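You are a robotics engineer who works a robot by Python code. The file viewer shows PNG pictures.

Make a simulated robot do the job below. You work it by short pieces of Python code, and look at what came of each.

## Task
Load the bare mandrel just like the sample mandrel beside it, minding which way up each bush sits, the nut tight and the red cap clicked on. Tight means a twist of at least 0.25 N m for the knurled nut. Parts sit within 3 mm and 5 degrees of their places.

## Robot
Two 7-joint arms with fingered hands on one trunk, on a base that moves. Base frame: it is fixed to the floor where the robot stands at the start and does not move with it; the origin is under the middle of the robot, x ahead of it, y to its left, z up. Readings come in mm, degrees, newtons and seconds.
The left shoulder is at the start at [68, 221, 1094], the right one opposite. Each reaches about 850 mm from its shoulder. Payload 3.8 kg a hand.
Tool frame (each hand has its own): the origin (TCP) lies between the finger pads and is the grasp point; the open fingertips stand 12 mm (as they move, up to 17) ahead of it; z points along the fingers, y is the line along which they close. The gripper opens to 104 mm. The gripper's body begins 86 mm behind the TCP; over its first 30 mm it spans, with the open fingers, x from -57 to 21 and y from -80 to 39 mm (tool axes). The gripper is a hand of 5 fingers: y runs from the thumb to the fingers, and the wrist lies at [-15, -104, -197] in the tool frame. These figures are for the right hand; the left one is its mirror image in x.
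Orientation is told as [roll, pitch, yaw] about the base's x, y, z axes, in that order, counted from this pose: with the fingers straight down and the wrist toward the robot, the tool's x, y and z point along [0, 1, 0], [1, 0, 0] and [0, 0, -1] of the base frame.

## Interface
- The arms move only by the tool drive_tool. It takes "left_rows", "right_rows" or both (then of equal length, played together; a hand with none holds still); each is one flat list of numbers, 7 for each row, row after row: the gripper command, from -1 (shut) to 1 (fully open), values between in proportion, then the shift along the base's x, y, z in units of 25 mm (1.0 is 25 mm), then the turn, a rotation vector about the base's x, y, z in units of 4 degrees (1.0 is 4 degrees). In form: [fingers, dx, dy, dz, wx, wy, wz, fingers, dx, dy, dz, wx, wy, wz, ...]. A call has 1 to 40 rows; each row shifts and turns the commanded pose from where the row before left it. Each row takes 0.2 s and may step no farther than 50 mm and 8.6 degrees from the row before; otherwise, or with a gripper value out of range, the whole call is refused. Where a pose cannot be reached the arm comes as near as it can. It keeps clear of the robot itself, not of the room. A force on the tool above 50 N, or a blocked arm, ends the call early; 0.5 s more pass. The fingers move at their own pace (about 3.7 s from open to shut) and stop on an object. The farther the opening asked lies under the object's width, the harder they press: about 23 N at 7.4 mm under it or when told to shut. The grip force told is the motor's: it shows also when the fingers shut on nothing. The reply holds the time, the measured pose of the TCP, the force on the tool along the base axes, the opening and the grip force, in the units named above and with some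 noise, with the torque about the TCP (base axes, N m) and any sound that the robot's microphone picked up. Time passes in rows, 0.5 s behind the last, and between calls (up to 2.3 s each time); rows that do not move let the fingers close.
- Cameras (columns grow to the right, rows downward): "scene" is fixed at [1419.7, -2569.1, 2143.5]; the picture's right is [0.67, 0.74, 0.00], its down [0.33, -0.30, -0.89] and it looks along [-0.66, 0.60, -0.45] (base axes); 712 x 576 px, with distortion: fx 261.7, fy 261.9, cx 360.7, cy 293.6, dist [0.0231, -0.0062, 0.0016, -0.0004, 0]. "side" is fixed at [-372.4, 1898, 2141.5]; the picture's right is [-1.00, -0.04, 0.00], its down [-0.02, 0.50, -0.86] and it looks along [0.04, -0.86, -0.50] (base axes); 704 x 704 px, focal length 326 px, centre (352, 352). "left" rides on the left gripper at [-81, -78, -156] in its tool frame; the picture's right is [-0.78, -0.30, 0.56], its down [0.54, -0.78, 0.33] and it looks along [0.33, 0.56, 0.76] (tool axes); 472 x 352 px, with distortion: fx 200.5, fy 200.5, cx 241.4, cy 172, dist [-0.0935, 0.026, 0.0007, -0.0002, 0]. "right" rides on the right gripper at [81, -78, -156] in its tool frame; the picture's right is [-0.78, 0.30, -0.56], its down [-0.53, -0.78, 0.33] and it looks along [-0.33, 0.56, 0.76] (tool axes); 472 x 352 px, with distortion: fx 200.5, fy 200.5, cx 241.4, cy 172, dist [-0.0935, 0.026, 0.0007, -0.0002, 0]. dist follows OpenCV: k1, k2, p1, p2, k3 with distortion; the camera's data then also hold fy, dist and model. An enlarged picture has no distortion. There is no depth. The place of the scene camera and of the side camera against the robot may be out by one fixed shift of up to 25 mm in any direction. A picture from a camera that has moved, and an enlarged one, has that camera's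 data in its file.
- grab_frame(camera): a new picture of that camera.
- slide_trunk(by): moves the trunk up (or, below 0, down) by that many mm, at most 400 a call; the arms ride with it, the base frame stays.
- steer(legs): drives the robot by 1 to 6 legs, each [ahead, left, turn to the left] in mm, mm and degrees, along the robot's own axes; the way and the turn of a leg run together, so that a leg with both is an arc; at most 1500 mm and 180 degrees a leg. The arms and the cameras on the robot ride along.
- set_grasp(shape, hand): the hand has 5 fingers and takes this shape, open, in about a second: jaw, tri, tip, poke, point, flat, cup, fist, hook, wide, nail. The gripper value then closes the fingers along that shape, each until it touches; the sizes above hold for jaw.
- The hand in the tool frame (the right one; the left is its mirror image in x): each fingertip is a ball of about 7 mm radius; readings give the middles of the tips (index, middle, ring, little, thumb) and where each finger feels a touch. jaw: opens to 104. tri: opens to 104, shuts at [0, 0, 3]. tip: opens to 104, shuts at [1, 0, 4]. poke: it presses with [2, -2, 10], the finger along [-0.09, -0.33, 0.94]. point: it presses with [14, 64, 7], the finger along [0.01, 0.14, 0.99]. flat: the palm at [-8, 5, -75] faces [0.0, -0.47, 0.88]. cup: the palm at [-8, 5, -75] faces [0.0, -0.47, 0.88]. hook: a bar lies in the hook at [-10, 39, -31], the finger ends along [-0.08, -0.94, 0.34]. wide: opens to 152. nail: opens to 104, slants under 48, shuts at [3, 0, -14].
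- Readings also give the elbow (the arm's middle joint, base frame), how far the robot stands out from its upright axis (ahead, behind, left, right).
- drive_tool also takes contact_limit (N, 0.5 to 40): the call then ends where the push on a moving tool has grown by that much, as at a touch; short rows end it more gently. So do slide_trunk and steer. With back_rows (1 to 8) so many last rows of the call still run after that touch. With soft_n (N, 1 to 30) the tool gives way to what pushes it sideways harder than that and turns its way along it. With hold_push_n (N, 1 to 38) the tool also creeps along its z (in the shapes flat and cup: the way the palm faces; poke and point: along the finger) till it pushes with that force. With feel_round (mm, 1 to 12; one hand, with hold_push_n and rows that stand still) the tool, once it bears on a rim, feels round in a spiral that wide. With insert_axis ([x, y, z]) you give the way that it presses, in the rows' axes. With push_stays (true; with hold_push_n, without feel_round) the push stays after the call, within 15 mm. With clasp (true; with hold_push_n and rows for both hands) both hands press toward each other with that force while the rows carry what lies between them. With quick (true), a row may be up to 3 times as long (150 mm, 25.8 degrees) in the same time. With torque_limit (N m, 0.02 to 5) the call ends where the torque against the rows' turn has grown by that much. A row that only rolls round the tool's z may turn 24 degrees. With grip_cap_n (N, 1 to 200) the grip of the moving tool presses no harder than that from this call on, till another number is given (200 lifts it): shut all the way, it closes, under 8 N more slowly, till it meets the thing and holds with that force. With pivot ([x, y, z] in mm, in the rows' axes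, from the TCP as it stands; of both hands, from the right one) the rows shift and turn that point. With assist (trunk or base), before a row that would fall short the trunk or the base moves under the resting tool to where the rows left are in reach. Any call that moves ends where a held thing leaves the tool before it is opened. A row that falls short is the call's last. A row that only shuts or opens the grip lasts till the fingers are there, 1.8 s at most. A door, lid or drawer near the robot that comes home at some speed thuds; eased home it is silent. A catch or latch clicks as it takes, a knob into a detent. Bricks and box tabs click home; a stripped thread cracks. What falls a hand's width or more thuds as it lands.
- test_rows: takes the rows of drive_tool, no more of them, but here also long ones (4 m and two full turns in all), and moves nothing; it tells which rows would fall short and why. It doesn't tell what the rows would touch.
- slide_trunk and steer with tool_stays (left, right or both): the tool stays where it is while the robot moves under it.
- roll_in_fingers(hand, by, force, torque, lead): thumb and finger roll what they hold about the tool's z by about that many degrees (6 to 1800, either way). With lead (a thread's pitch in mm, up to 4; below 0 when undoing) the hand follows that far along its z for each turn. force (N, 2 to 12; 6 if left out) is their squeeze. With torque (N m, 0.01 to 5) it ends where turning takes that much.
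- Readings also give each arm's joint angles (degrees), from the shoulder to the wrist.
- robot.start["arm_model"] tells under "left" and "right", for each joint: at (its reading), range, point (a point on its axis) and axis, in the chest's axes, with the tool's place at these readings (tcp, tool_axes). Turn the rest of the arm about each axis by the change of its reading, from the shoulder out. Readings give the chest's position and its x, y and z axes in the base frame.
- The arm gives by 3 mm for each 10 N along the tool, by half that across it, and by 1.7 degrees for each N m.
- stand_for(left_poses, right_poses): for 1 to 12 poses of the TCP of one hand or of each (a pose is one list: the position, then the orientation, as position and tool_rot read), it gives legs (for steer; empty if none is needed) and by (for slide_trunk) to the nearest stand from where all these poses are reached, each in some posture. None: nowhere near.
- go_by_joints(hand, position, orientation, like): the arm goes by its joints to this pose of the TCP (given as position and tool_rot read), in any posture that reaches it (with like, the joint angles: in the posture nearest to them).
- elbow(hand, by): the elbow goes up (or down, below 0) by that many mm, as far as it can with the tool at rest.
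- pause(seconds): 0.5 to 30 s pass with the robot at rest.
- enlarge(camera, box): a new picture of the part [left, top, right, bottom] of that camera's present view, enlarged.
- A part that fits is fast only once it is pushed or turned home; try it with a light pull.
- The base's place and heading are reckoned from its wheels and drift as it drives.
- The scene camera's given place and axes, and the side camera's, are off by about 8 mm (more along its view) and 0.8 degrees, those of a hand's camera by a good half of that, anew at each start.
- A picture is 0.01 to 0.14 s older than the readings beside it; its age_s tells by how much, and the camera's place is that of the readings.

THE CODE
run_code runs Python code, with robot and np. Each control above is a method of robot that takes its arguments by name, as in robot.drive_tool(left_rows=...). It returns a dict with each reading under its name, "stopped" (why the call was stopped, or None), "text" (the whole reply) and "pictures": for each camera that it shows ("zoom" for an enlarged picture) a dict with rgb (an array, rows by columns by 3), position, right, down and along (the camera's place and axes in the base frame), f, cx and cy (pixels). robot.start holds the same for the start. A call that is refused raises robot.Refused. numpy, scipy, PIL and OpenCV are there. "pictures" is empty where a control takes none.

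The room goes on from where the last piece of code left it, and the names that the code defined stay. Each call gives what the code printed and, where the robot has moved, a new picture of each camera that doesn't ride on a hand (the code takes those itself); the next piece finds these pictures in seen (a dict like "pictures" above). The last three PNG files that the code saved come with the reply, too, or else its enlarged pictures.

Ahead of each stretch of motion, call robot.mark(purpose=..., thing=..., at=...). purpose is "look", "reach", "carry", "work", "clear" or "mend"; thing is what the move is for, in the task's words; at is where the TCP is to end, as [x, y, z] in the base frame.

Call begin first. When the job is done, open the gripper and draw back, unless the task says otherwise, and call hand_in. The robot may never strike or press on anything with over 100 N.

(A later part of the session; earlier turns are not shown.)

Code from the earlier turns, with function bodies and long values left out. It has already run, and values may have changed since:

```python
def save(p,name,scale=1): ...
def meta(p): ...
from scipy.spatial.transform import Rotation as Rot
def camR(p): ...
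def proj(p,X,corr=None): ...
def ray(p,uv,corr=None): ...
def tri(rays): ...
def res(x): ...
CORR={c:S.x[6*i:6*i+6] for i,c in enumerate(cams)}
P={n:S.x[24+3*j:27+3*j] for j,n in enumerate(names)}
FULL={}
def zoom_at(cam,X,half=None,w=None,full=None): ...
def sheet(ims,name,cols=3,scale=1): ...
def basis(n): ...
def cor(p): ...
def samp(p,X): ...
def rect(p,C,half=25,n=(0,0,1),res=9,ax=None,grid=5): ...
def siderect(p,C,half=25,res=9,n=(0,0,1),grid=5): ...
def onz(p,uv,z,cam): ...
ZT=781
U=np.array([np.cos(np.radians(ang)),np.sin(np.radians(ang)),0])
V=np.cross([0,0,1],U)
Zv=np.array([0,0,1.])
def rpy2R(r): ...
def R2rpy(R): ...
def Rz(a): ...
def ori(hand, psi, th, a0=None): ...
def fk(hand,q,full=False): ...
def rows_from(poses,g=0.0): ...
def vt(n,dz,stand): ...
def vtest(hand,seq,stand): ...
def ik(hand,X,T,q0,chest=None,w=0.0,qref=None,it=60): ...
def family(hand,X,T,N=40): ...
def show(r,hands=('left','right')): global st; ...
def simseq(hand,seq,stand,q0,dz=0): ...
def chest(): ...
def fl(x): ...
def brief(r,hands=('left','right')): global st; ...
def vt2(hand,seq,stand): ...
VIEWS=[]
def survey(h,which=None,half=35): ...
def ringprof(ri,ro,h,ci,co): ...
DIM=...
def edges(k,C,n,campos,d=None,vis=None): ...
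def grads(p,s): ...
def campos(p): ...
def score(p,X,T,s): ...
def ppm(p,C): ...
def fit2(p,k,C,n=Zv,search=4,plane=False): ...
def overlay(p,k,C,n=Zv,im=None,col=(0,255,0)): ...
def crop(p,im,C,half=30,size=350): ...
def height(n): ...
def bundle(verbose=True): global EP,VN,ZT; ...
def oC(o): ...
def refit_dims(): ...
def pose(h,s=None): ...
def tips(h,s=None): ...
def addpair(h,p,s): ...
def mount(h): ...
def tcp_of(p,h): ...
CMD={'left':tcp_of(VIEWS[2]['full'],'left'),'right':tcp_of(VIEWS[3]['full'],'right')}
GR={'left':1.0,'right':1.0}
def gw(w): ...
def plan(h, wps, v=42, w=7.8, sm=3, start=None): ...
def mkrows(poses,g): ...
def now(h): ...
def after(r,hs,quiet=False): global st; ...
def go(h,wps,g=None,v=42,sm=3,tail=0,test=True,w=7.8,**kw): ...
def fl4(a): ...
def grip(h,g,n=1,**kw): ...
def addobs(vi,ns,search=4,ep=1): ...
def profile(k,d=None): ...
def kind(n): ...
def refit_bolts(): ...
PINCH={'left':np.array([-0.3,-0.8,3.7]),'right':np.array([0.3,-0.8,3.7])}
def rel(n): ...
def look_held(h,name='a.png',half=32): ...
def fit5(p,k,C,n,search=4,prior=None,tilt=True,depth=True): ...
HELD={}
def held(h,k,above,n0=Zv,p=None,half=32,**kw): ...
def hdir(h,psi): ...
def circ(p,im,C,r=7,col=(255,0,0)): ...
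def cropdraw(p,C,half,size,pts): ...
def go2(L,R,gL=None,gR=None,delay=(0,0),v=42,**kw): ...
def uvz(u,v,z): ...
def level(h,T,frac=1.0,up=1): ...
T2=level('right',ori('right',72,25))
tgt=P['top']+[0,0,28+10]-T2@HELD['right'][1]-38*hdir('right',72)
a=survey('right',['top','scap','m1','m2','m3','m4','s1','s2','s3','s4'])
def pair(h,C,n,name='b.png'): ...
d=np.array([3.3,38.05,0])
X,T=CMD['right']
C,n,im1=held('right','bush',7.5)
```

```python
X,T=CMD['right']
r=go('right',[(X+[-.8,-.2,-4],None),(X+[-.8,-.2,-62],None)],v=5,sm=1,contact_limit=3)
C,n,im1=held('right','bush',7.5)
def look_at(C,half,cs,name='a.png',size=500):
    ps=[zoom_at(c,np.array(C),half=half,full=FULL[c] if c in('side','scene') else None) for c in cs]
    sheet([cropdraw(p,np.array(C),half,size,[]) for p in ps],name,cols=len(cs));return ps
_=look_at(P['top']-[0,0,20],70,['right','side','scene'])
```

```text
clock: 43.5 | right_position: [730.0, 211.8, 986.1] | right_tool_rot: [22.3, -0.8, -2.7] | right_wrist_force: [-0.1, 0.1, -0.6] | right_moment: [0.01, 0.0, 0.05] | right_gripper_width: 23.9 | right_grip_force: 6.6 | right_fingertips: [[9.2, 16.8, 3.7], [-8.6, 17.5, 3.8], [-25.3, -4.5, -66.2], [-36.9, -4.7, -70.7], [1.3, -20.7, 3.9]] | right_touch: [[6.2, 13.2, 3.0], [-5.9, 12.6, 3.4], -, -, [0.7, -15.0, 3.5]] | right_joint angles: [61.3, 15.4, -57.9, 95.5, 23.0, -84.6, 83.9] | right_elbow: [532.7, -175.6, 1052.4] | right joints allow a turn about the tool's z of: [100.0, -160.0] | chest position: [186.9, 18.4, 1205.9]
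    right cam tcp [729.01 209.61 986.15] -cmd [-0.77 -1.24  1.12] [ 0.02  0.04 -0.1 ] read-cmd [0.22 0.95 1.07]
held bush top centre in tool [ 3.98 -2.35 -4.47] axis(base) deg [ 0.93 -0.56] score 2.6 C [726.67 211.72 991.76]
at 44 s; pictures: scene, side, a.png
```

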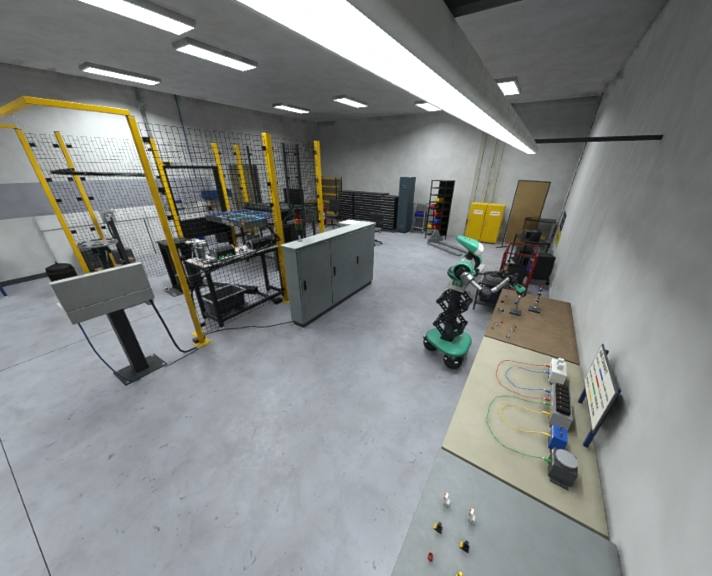

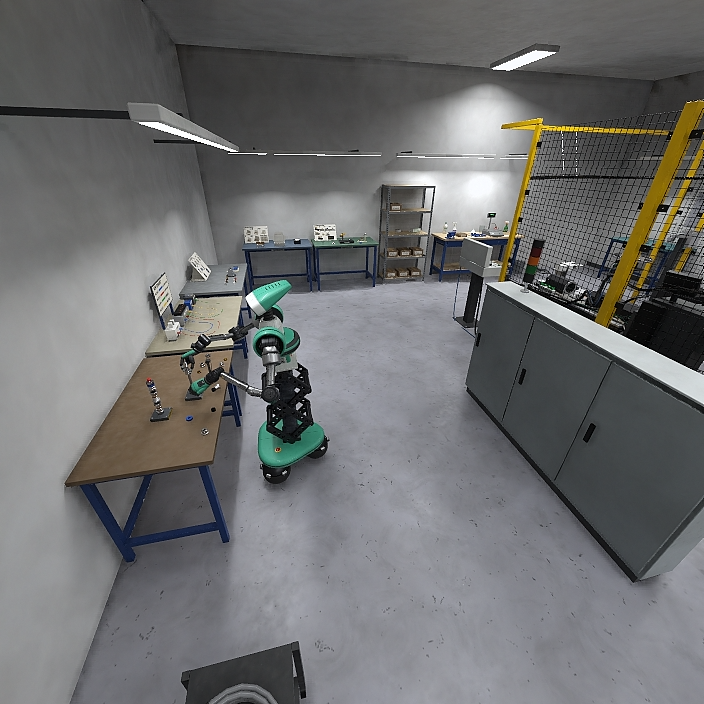

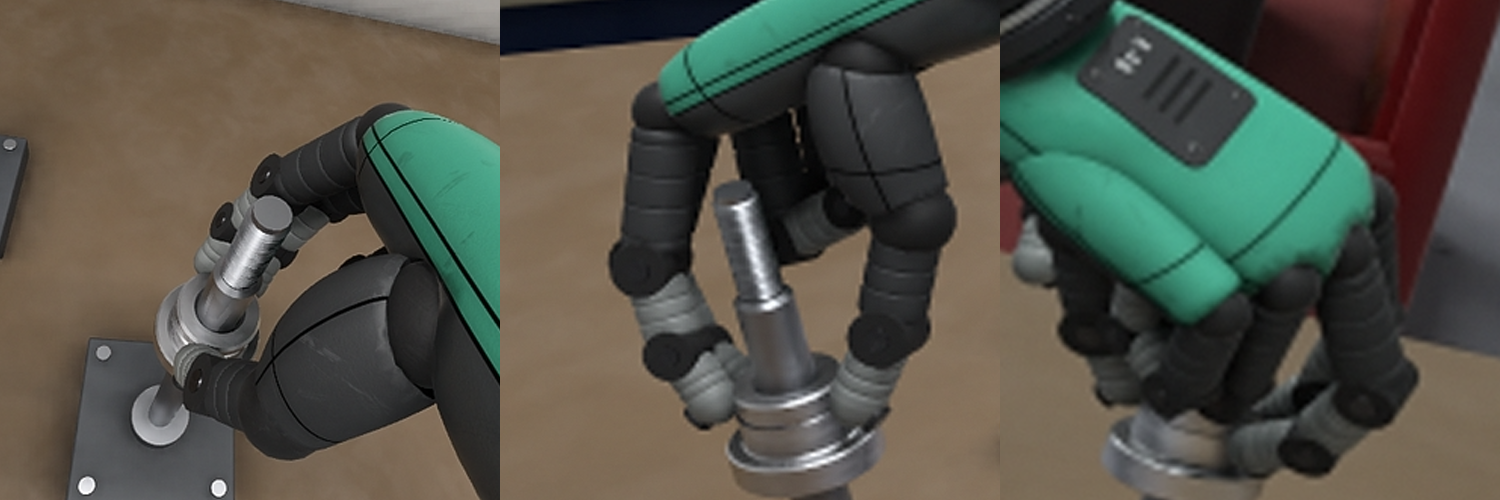

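```python
X,T=CMD['right']
r=go('right',[(X+[-.3,-.2,-138],None)],v=15,sm=2)
X,T=CMD['right']
r=go('right',[(X+[0,0,-13],None)],v=2.5,sm=1,contact_limit=2.5)
C,n,im1=held('right','bush',7.5)
_=look_at(C-[0,0,20],50,['right','side','scene'])
```

```text
clock: 46.2 | right_position: [730.4, 212.7, 849.8] | right_tool_rot: [22.3, -0.9, -2.7] | right_wrist_force: [0.0, 0.9, -0.7] | right_moment: [-0.02, 0.04, 0.01] | right_gripper_width: 23.4 | right_grip_force: 6.8 | right_fingertips: [[7.6, 16.9, 4.5], [-9.5, 16.8, 3.0], [-25.3, -4.5, -66.2], [-36.9, -4.7, -70.7], [-0.3, -21.5, 3.3]] | right_touch: [[6.1, 11.6, 3.0], [-6.3, 11.8, 3.7], -, -, [-0.4, -16.0, 2.2]] | right_joint angles: [50.8, 15.4, -63.9, 86.4, 12.9, -68.6, 87.9] | right_elbow: [504.8, -178.7, 1008.1] | right joints allow a turn about the tool's z of: [90.0, -60.0] | chest position: [187.0, 18.5, 1205.9]
    right cam tcp [731.87 210.15 850.19] -cmd [ 2.39 -0.5   3.16] [ 0.14  0.05 -0.11] read-cmd [0.92 2.05 2.77]
clock: 47.9 | right_position: [730.4, 211.5, 840.0] | right_tool_rot: [22.3, -0.8, -2.7] | right_wrist_force: [-0.6, 0.5, -0.2] | right_moment: [0.0, 0.01, -0.01] | right_gripper_width: 23.4 | right_grip_force: 7.0 | right_fingertips: [[9.0, 15.2, 4.4], [-9.5, 16.8, 3.0], [-25.3, -4.5, -66.2], [-36.9, -4.7, -70.7], [-0.3, -21.5, 3.3]] | right_touch: [[6.0, 12.8, 2.5], [-6.7, 13.7, 4.9], -, -, [0.6, -15.7, 2.6]] | right_joint angles: [51.0, 15.6, -65.2, 85.4, 12.9, -67.3, 89.0] | right_elbow: [503.6, -183.3, 1011.0] | right joints allow a turn about the tool's z of: [90.0, -60.0] | chest position: [186.9, 18.4, 1205.5] | stopped in row 6 (right hand): the force on the tool changed by as much as was asked; the commanded pose now lies on the row's line, as far along as the tool got
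STOPPED stopped in row 6 (right hand): the force on the tool changed by as much as was asked; the commanded pose now lies on the row's line, as far along as the tool got
    right cam tcp [729.55 209.69 839.44] -cmd [ 0.07 -0.96  5.41] [ 0.09  0.1  -0.05] read-cmd [0.92 0.85 5.97]
held bush top centre in tool [ 3.75 -2.76 -4.38] axis(base) deg [-0.01 -0.08] score 2.62 C [726.8  211.63 844.88]
at 48 s; pictures: scene, side, a.png
```

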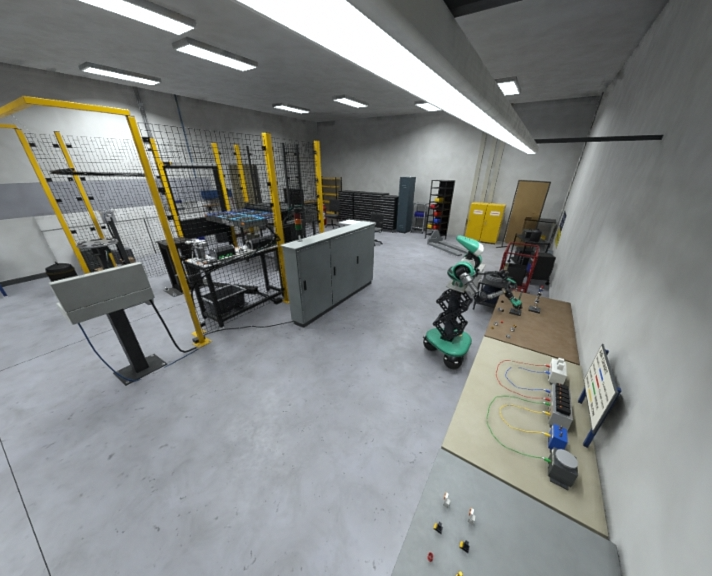

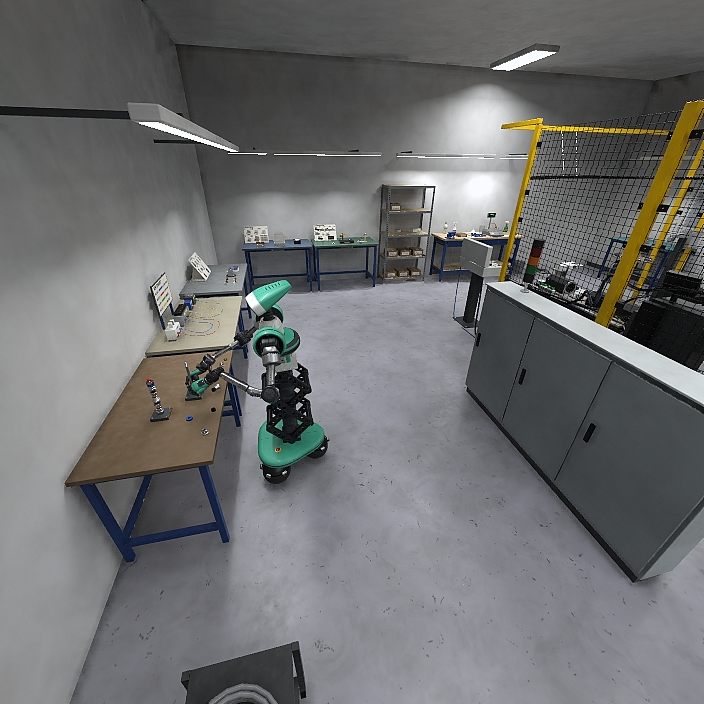

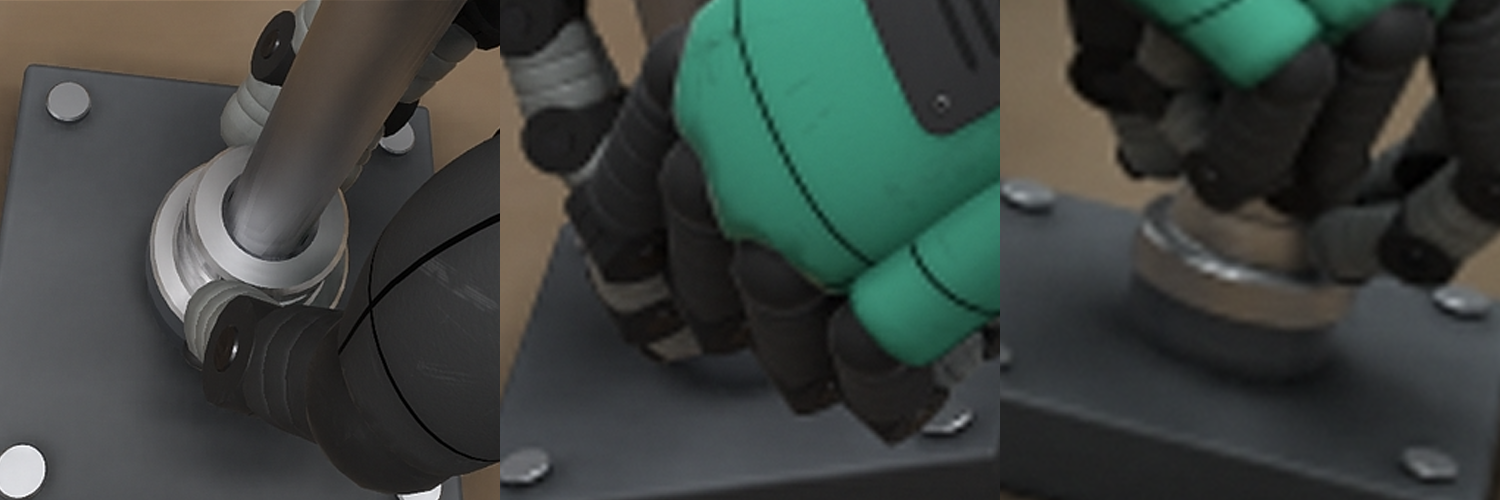

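```python
STACK=844.5
def resync(h):
    X,T,f=now(h);Xr,Tr=pose(h);CMD[h]=((X+Xr)/2,Rot.from_matrix([T,Tr]).mean().as_matrix())
def release_go(h,w,wps,wait=3,g=None,v=42,**kw):
    poses=plan(h,wps,v=v);poses=[poses[0]]*wait+poses
    gs=[gw(w) if (g is None or np.linalg.norm(p[0]-poses[0][0])<70) else g for p in poses[1:]]
    rows=mkrows(poses,gs);rows[:wait,3]=0.004
    t=robot.test_rows(**{h+'_rows':fl4(rows)})['text']
    if not t.startswith('every row'): raise RuntimeError(t)
    r=robot.drive_tool(**{h+'_rows':fl4(rows)},**kw);CMD[h]=(poses[-1][0]+[0,0,.1*wait],poses[-1][1]);GR[h]=gs[-1];after(r,[h]);return r
resync('right');X,T=CMD['right'];hd=hdir('right',72)
T2=ori('right',70,30);G=P['brA']-[0,0,2.7]-T2@PINCH['right']
robot.mark(purpose='clear',thing='first bush',at=fl(X-60*hd+[0,0,20]))
r=release_go('right',52,[(X-35*hd+[0,0,8],None,16),(X-100*hd+[0,0,40],None),(G+[0,0,95],T2)],wait=4)
robot.mark(purpose='reach',thing='brass spacer',at=fl(G))
r=robot.set_grasp(shape='tip',hand='right');after(r,['right']);GR['right']=1.0
r=go('right',[(G+[0,0,22],None)],g=gw(42),v=12)
a=survey('right',['brA','b1','b2','cap','brB','m2','m4']);print(list(a['z']));sheet([a['full']]+list(a['z'].values()),'a.png')
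```

```text
clock: 53.3 | right_position: [697.3, -254.2, 887.5] | right_tool_rot: [30.0, -0.1, -4.6] | right_wrist_force: [0.2, 1.7, -0.1] | right_moment: [0.01, -0.01, -0.02] | right_gripper_width: 51.9 | right_grip_force: 0.0 | right_fingertips: [[9.0, 33.0, 4.3], [-9.0, 32.9, 3.6], [-25.1, -7.9, -56.2], [-36.2, -8.7, -62.3], [-0.1, -34.2, 2.6]] | right_joint angles: [16.5, 107.3, -50.5, 116.3, 49.2, -2.8, 86.0] | right_elbow: [355.2, -458.6, 1264.7] | right joints allow a turn about the tool's z of: [150.0, -60.0] | chest position: [186.9, 18.4, 1205.6]
    right cam tcp [ 696.18 -252.81  889.33] -cmd [-0.84  1.56  1.75] [ 0.14 -0.24  0.23] read-cmd [ 0.27  0.17 -0.08]
clock: 54.2 | right_position: [697.1, -254.2, 887.1] | right_tool_rot: [30.0, -0.1, -4.6] | right_wrist_force: [0.0, 0.4, -0.2] | right_moment: [0.02, -0.02, -0.01] | right_gripper_width: 96.7 | right_grip_force: 0.0 | right_fingertips: [[1.3, 57.9, 2.3], [-9.8, -3.2, -44.3], [-25.1, -7.9, -56.2], [-36.2, -8.7, -62.3], [0.5, -58.7, 2.1]] | right_joint angles: [16.5, 107.3, -50.5, 116.3, 49.1, -2.9, 86.1] | right_elbow: [357.5, -458.3, 1268.9] | chest position: [186.8, 18.2, 1205.6]
    right cam tcp [ 696.01 -252.82  888.95] -cmd [-1.02  1.54  1.37] [ 0.09 -0.18  0.21] read-cmd [ 0.07  0.17 -0.48]
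clock: 56.5 | right_position: [695.5, -253.3, 815.6] | right_tool_rot: [30.0, -0.1, -4.6] | right_wrist_force: [0.1, 0.3, -0.1] | right_moment: [0.02, 0.0, 0.03] | right_gripper_width: 41.9 | right_grip_force: 0.0 | right_fingertips: [[0.0, 28.6, 3.7], [-9.4, -4.4, -46.6], [-25.2, -6.8, -54.9], [-36.5, -8.6, -62.0], [-0.1, -29.2, 2.9]] | right_joint angles: [39.7, 94.2, -77.3, 108.0, 26.1, -4.0, 98.9] | right_elbow: [367.1, -466.1, 1195.8] | right joints allow a turn about the tool's z of: [160.0, -360.0] | chest position: [186.8, 18.2, 1205.6]
    right cam tcp [ 696.25 -253.44  814.72] -cmd [-0.78  0.92  0.54] [ 0.06 -0.16  0.1 ] read-cmd [-1.53  1.07  1.42]
['brA', 'b1', 'b2', 'cap', 'brB']
at 57 s; pictures: scene, side, a.png
```

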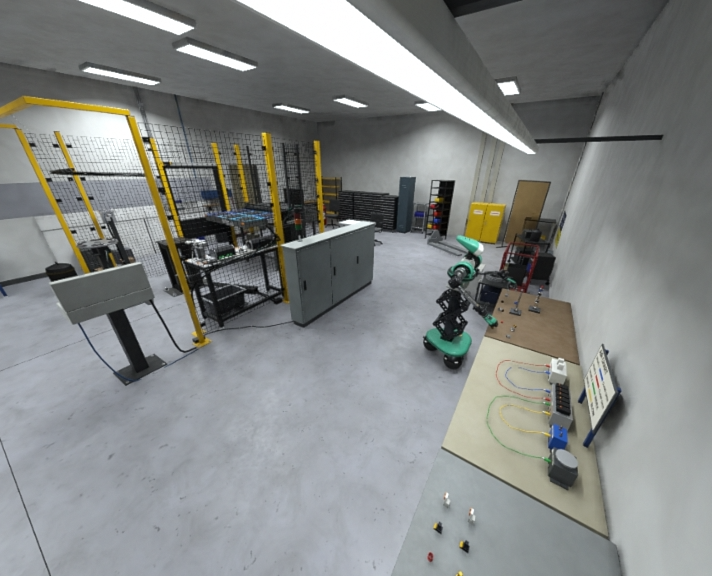

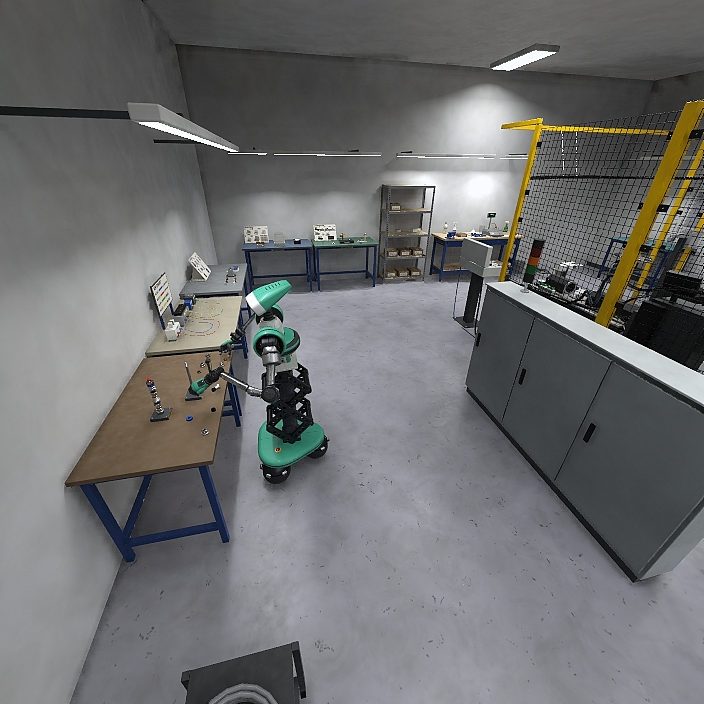

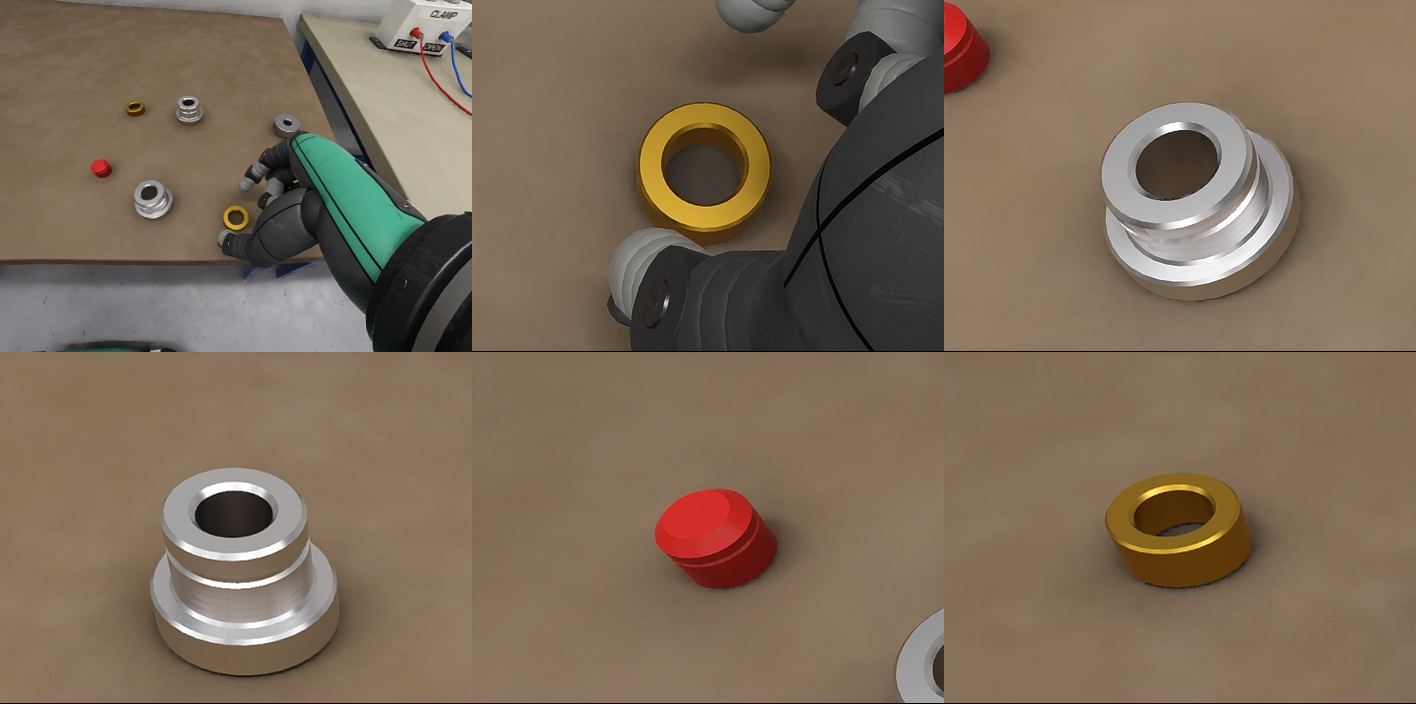

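```python
ims=addobs(-1,['brA','b1','b2','cap','brB']);bundle(False);print(VN[str(len(VIEWS)-1)],ZT,P['top'],CORR['right'])
PINCH['right']=np.array([0.8,-2.0,3.0]);PINCH['left']=np.array([0.3,-2.5,3.3])
X,T=CMD['right'];d=rel('brA')-[0,0,3]-T@PINCH['right'];print(d)
r=go('right',[(X+d+[0,0,6],T,5),(X+d-[0,0,2.5],T,1.5)],sm=1.5,contact_limit=1.8)
C,n,im0=held('right','brass',3,tilt=False);X,T,f=now('right');print('pinch above table',(X+T@PINCH['right']-C)[2]+10,'lateral',(X+T@PINCH['right']-C)[:2])
_=look_at(C,40,['right','side','scene'])
```

```text
brA [-0.57  0.88 -0.21] 4.38
b1 [-0.65  0.62  0.06] 4.11
b2 [-0.57  0.64 -0.31] 4.84
cap [-0.63  0.57  0.2 ] 3.67
brB [-0.59  0.59 -0.04] 4.09
[ 0.46 -0.24 -0.08 -0.03 -0.01  0.03] 783.1378145986757 [ 726.09  212.38 1054.93] [1.56 0.59 0.59 0.09 0.11 0.01]
[  1.14  -0.78 -22.65]
clock: 59.1 | right_position: [696.9, -255.3, 794.3] | right_tool_rot: [30.0, 0.0, -4.6] | right_wrist_force: [0.0, 0.0, 0.1] | right_moment: [0.03, 0.01, -0.03] | right_gripper_width: 42.6 | right_grip_force: 0.0 | right_fingertips: [[0.0, 28.6, 3.7], [-9.4, -4.4, -46.6], [-25.2, -6.8, -54.9], [-36.5, -8.6, -62.0], [-0.1, -29.2, 2.9]] | right_touch: [-, -, -, -, [-5.2, -31.1, 10.9]] | right_joint angles: [49.9, 91.0, -89.5, 104.6, 1.3, -3.2, 122.4] | right_elbow: [371.1, -460.2, 1186.5] | right joints allow a turn about the tool's z of: [0.0, 0.0] | chest position: [186.8, 18.3, 1205.5] | stopped in row 10 (right hand): the force on the tool changed by as much as was asked; the commanded pose now lies on the row's line, as far along as the tool got
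STOPPED stopped in row 10 (right hand): the force on the tool changed by as much as was asked; the commanded pose now lies on the row's line, as far along as the tool got
    right cam tcp [ 696.37 -254.49  792.7 ] -cmd [-1.8   0.66  3.67] [ 0.05 -0.07  0.1 ] read-cmd [-1.27 -0.15  5.27]
held brass top centre in tool [ 2.56 -1.85  1.28] axis(base) deg [0. 0.] score 4.56 C [ 694.75 -251.49  792.87]
pinch above table 7.625701470944591 lateral [-0.19 -0.65]
at 59 s; pictures: scene, side, a.png
```

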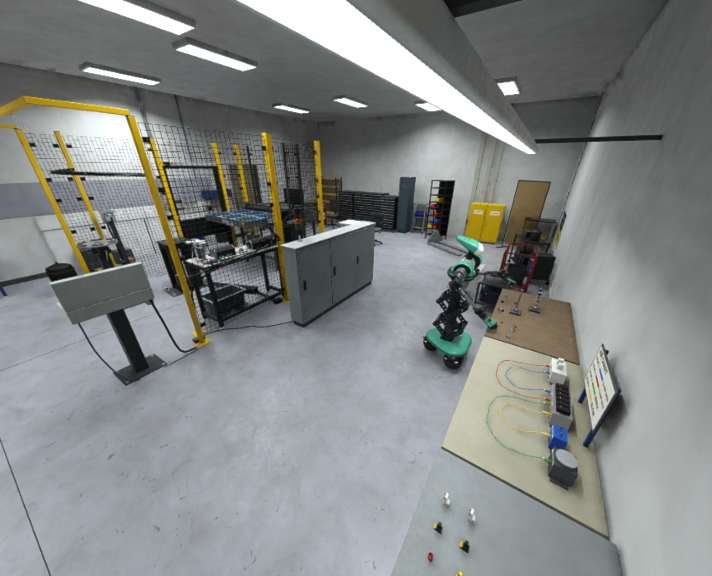

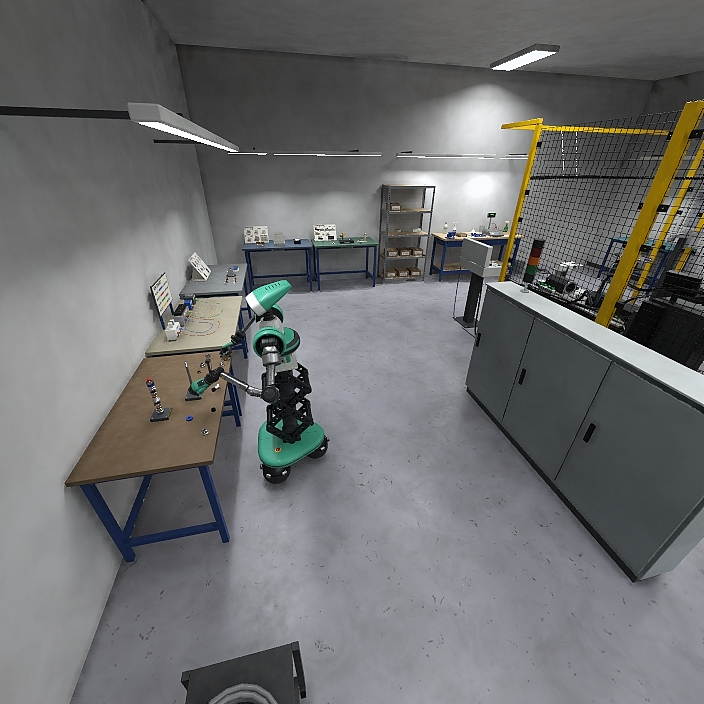

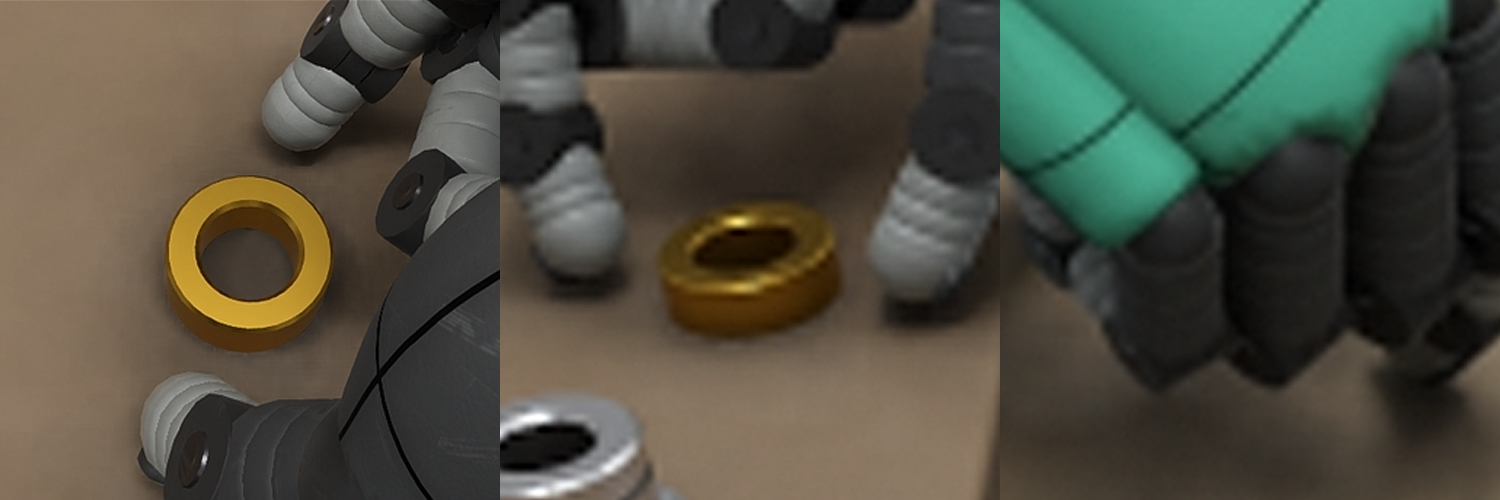

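```python
ps=_
DIM['ball']=[7.2]
def fitball(p,C,r=7.0,search=3,arc=None):
    cp=campos(p);a,b,w=basis(C-cp);ph=np.linspace(0,2*np.pi,72,endpoint=False);er=np.cos(ph)[:,None]*a+np.sin(ph)[:,None]*b
    if arc is not None:
        q=arc-w*(arc@w);q/=np.linalg.norm(q);er=er[er@q>-0.1]
    et=np.cross(w,er);m=ppm(p,C);g=np.arange(-search,search+.01,.2)
    s,i,j=max((score(p,C+i*a+j*b+r*er,et,max(.8,.25*m)),i,j) for i in g for j in g);return C+i*a+j*b,s
unit=lambda v:v/np.linalg.norm(v)
X,T,f=now('right');ims=[]
for t,rr in (([0.5,27,3],6.6),([0.5,-31,3],7.2)):
    o=[fitball(p,X+T@t,rr,arc=T@[0,-np.sign(t[1])*.6,.8]) for p in ps[:2]]
    B=tri([(campos(p),unit(c-campos(p))) for p,(c,s) in zip(ps,o)]);print('tool',(B-X)@T,'rel ring',(B-C)@np.c_[hdir('right',70),T[:,1],Zv],[s for c,s in o])
    ims+=[cropdraw(p,c,16,350,circ(p,None,c,rr)) for p,(c,s) in zip(ps,o)]
sheet(ims,'a.png',cols=4)
print(fit2(ps[1],'brass',C)[0]-C)
```

```text
tool [ 2.86 25.92  0.52] rel ring [-0.07 27.78  0.83] [np.float64(3.5422796957890705), np.float64(2.8827988012507264)]
tool [  3.16 -30.47  -0.03] rel ring [ -0.19 -28.61   1.4 ] [np.float64(3.0026974143792646), np.float64(2.661079529291263)]
[0.61 0.15 0.24]
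at 59 s; pictures: a.png
```

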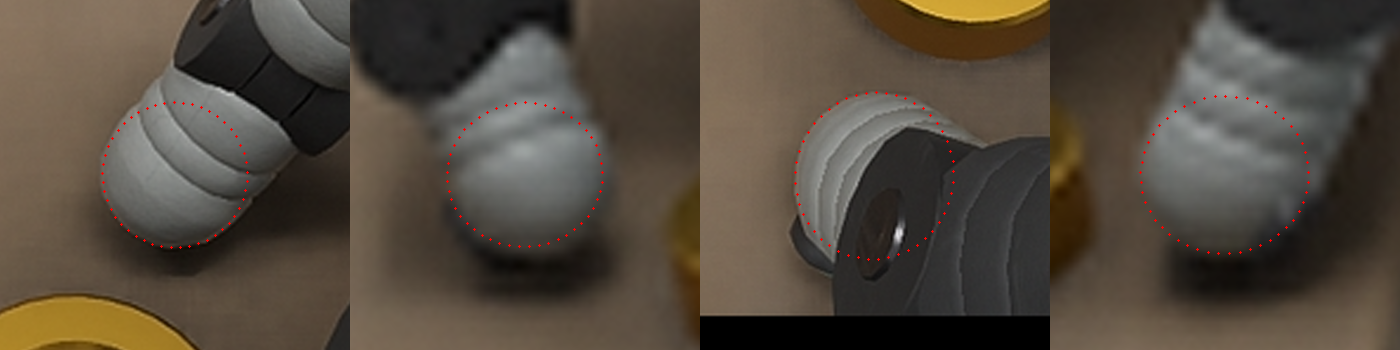

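```python
resync('right');X,T=CMD['right']
r=go('right',[(X+[0,0,-.9],None)],g=-1,v=1,sm=.5,tail=5,grip_cap_n=4.5)
C,n,im0=held('right','brass',2)
robot.mark(purpose='carry',thing='brass spacer',at=fl(np.r_[P['top'][:2],STACK+10]-T@HELD['right'][1]))
X,T=CMD['right']
r=go('right',[(X+[0,0,7],None)],v=4,sm=1.5)
C,n,im1=held('right','brass',2);sheet([im0,im1],'b.png',cols=2)
ps=look_at(C,40,['right','side','scene'])
```

```text
clock: 62.0 | right_position: [697.7, -254.6, 792.5] | right_tool_rot: [30.0, 0.0, -4.6] | right_wrist_force: [-0.3, -0.3, 2.0] | right_mean force: [-0.45, 0.0, 2.27] | right_moment: [-0.01, 0.04, 0.0] | right_gripper_width: 22.5 | right_grip_force: 2.9 | right_fingertips: [[-0.3, 18.1, 4.6], [-8.4, -4.6, -54.7], [-25.2, -4.9, -62.0], [-37.1, -6.9, -68.0], [1.7, -19.1, 2.8]] | right_touch: [[-0.5, 13.0, 3.9], -, -, -, [0.5, -15.2, 6.3]] | right_joint angles: [50.0, 90.9, -89.6, 104.3, 0.9, -3.2, 122.8] | right_elbow: [369.4, -462.0, 1183.2] | right joints allow a turn about the tool's z of: [0.0, 0.0] | chest position: [186.6, 18.3, 1205.6]
    right cam tcp [ 697.36 -257.65  792.58] -cmd [ 0.73 -2.75 -0.02] [-0.09 -0.1  -0.01] read-cmd [ 1.06  0.3  -0.1 ]
held brass top centre in tool [ 2.48 -2.15  0.9 ] axis(base) deg [ 0.71 -0.15] score 4.0 C [ 695.43 -254.88  793.03]
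clock: 63.0 | right_position: [697.5, -255.9, 797.9] | right_tool_rot: [30.0, -0.4, -4.6] | right_wrist_force: [-0.5, 0.4, -0.3] | right_moment: [-0.02, -0.01, -0.02] | right_gripper_width: 21.5 | right_grip_force: 3.4 | right_fingertips: [[0.5, 20.2, 4.3], [-8.1, -4.0, -53.4], [-25.4, -5.4, -61.2], [-35.4, -7.1, -66.9], [0.1, -18.5, 2.6]] | right_touch: [[-0.5, 13.3, 3.9], -, -, -, [0.8, -13.0, 3.1]] | right_joint angles: [47.5, 91.9, -86.4, 105.4, 7.3, -3.3, 116.6] | right_elbow: [369.2, -463.5, 1188.7] | right joints allow a turn about the tool's z of: [160.0, 0.0] | chest position: [186.9, 18.2, 1205.6]
    right cam tcp [ 698.04 -257.1   799.09] -cmd [ 1.41 -2.2  -0.51] [-0.05 -0.32  0.08] read-cmd [ 0.86 -1.   -1.7 ]
held brass top centre in tool [ 2.01 -1.93  1.65] axis(base) deg [-0.51  0.25] score 4.31 C [ 696.32 -254.39  798.65]
at 63 s; pictures: scene, side, b.png, a.png
```

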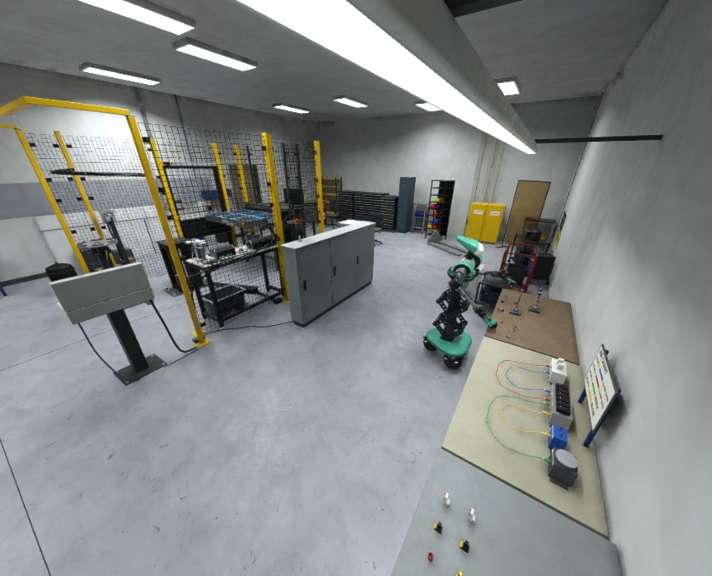

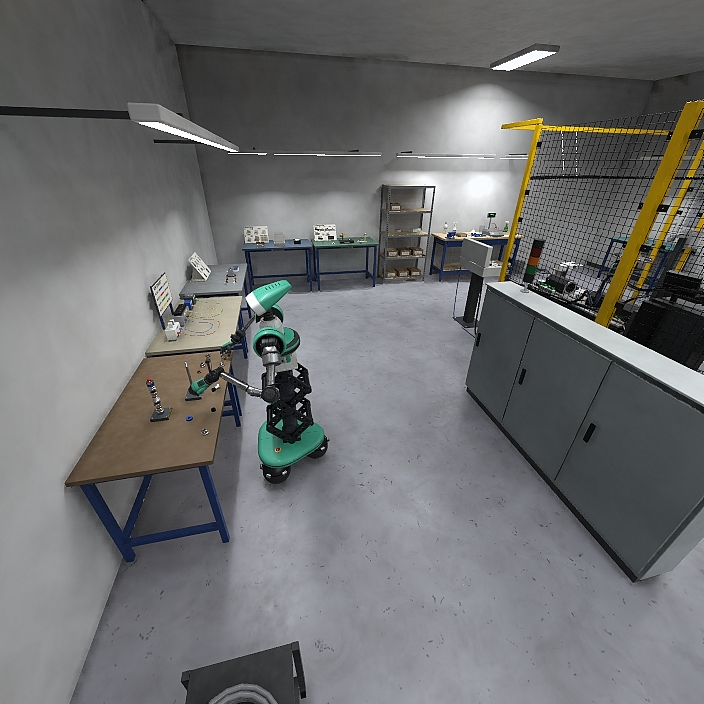

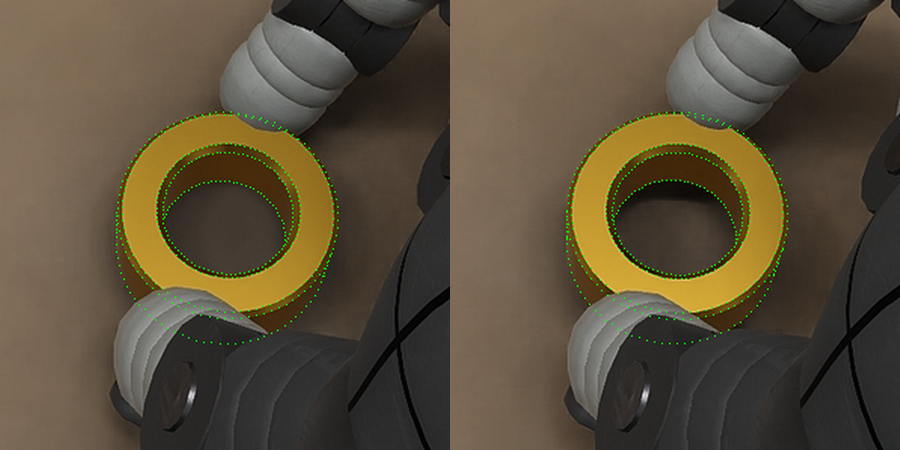

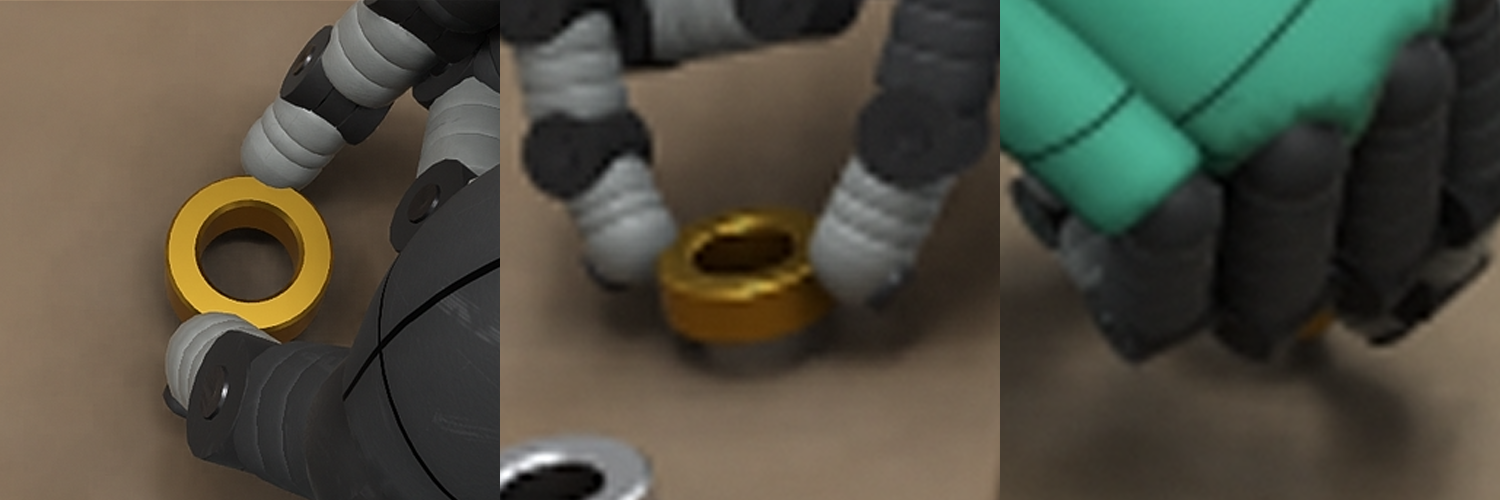

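```python
old=HELD['right'][1].copy();C,n,im1=held('right','brass',2)
assert np.linalg.norm(old-HELD['right'][1])<0.5
def to_hover(h,psi,th,below,v=30,off=34,via=None,up=1):
    X,T=CMD[h];T2=level(h,ori(h,psi,th),up=up);hd=hdir(h,psi)
    tgt=P['top']+[0,0,below+9]-T2@HELD[h][1]-off*hd
    return go(h,(via or [])+[(tgt+[0,0,-15]-25*hd,T2),(tgt,None,20)],v=v)
X,T=CMD['right']
r=to_hover('right',72,30,10,via=[(X+25*U+15*V+[0,0,45],None,20)])
C,n,im1=held('right','brass',2)
D=pair('right',C,n)
```

```text
held brass top centre in tool [ 2.02 -1.94  1.64] axis(base) deg [-0.48  0.2 ] score 4.35 C [ 696.31 -254.38  798.67]
clock: 67.8 | right_position: [726.6, 176.7, 1073.9] | right_tool_rot: [30.2, -0.1, -2.6] | right_wrist_force: [-0.6, -0.4, -0.7] | right_moment: [0.01, -0.02, 0.0] | right_gripper_width: 21.2 | right_grip_force: 3.2 | right_fingertips: [[0.5, 20.2, 4.3], [-8.1, -4.0, -53.4], [-25.4, -5.4, -61.2], [-35.4, -7.1, -66.9], [0.1, -18.5, 2.6]] | right_touch: [[-0.1, 13.2, 4.0], -, -, -, [1.1, -12.7, 3.7]] | right_joint angles: [73.8, 28.3, -60.7, 105.5, 40.2, -82.0, 92.2] | right_elbow: [560.8, -232.4, 1119.3] | right joints allow a turn about the tool's z of: [110.0, -220.0] | chest position: [186.8, 18.2, 1206.2]
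    right cam tcp [ 727.24  177.21 1075.18] -cmd [0.93 1.44 0.86] [ 0.03 -0.32  0.15] read-cmd [ 0.29  0.94 -0.42]
held brass top centre in tool [ 2.17 -2.03  1.32] axis(base) deg [0.85 0.28] score 3.88 C [ 725.33  179.83 1075.13]
hand cam: tip [ 728.02  213.1  1054.93] 4.08 tip-part [  2.69  33.27 -20.2 ]
side tip-part [  1.83  33.02 -18.39] mismatch [-0.42 -1.06  1.25] 3.35 2.76
scene tip-part [  3.14  33.46 -19.12] mismatch [1.15 0.79 1.29] 1.07 2.48
at 68 s; pictures: scene, side, b.png
```

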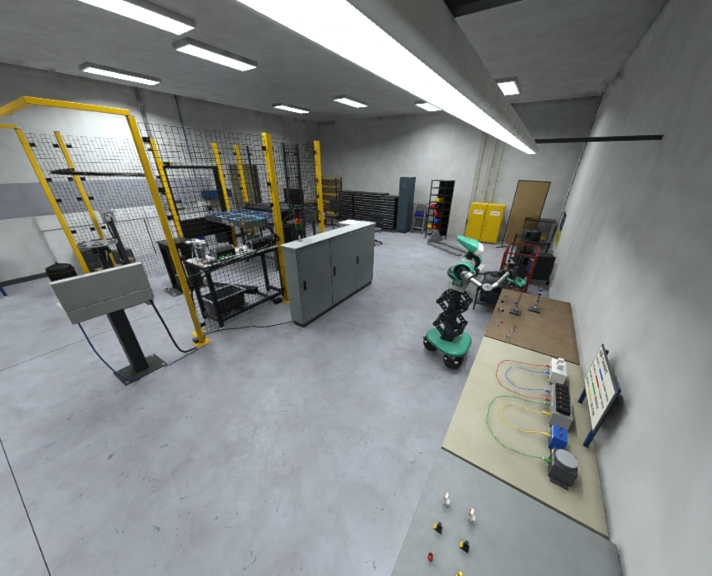

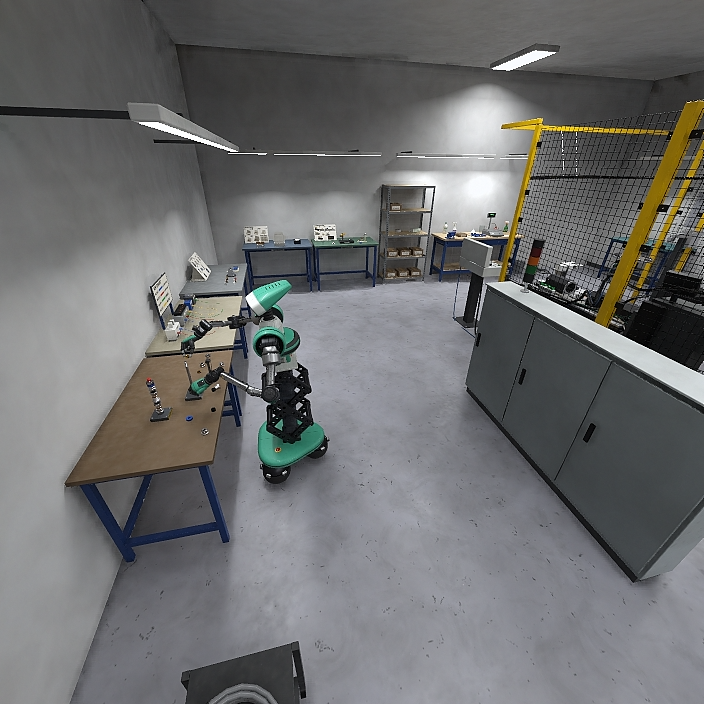

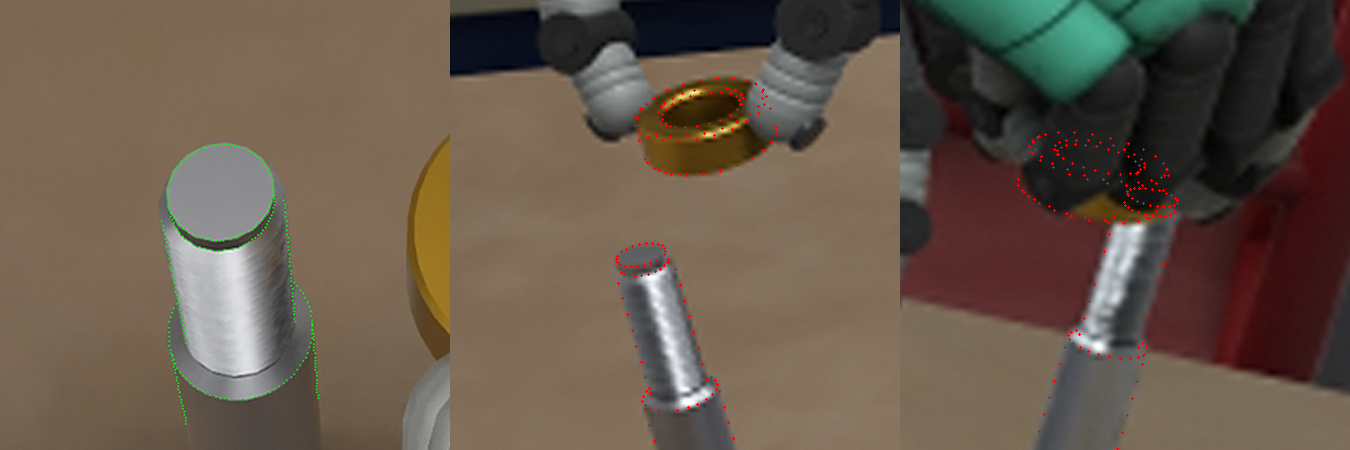

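```python
X,T=CMD['right'];d=np.array([1.8,33.0,0])
r=go('right',[(X+d+[0,0,-2],None,16),(X+d+[0,0,-32],None,5)],sm=2)
C,n,im1=held('right','brass',2)
D=pair('right',C,n)
```

```text
clock: 70.1 | right_position: [728.4, 208.5, 1041.1] | right_tool_rot: [30.2, -0.1, -2.6] | right_wrist_force: [-0.7, 0.1, -0.8] | right_moment: [0.01, 0.0, 0.01] | right_gripper_width: 21.2 | right_grip_force: 2.7 | right_fingertips: [[0.5, 20.2, 4.3], [-8.1, -4.0, -53.4], [-25.4, -5.4, -61.2], [-35.4, -7.1, -66.9], [0.1, -18.5, 2.6]] | right_touch: [[-0.6, 14.5, 3.8], -, -, -, [0.9, -12.7, 4.5]] | right_joint angles: [71.7, 23.1, -63.6, 100.4, 35.1, -79.1, 93.6] | right_elbow: [557.7, -209.2, 1103.3] | right joints allow a turn about the tool's z of: [120.0, -60.0] | chest position: [186.7, 18.3, 1206.2]
    right cam tcp [ 727.23  208.54 1041.47] -cmd [-0.88 -0.22 -0.85] [-0.11 -0.25  0.13] read-cmd [ 0.29 -0.26 -1.22]
held brass top centre in tool [ 2.12 -1.98  1.43] axis(base) deg [0.78 0.18] score 3.29 C [ 725.37  211.18 1041.29]
hand cam: tip [ 726.12  211.83 1054.93] 3.4 tip-part [ 0.75  0.65 13.64]
side tip-part [ 0.44  0.61 14.24] mismatch [-0.16 -0.36  0.39] 2.52 2.65
scene tip-part [ 0.81  0.87 15.31] mismatch [0.64 0.88 1.83] 0.96 1.42
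at 70 s; pictures: scene, side, b.png
```

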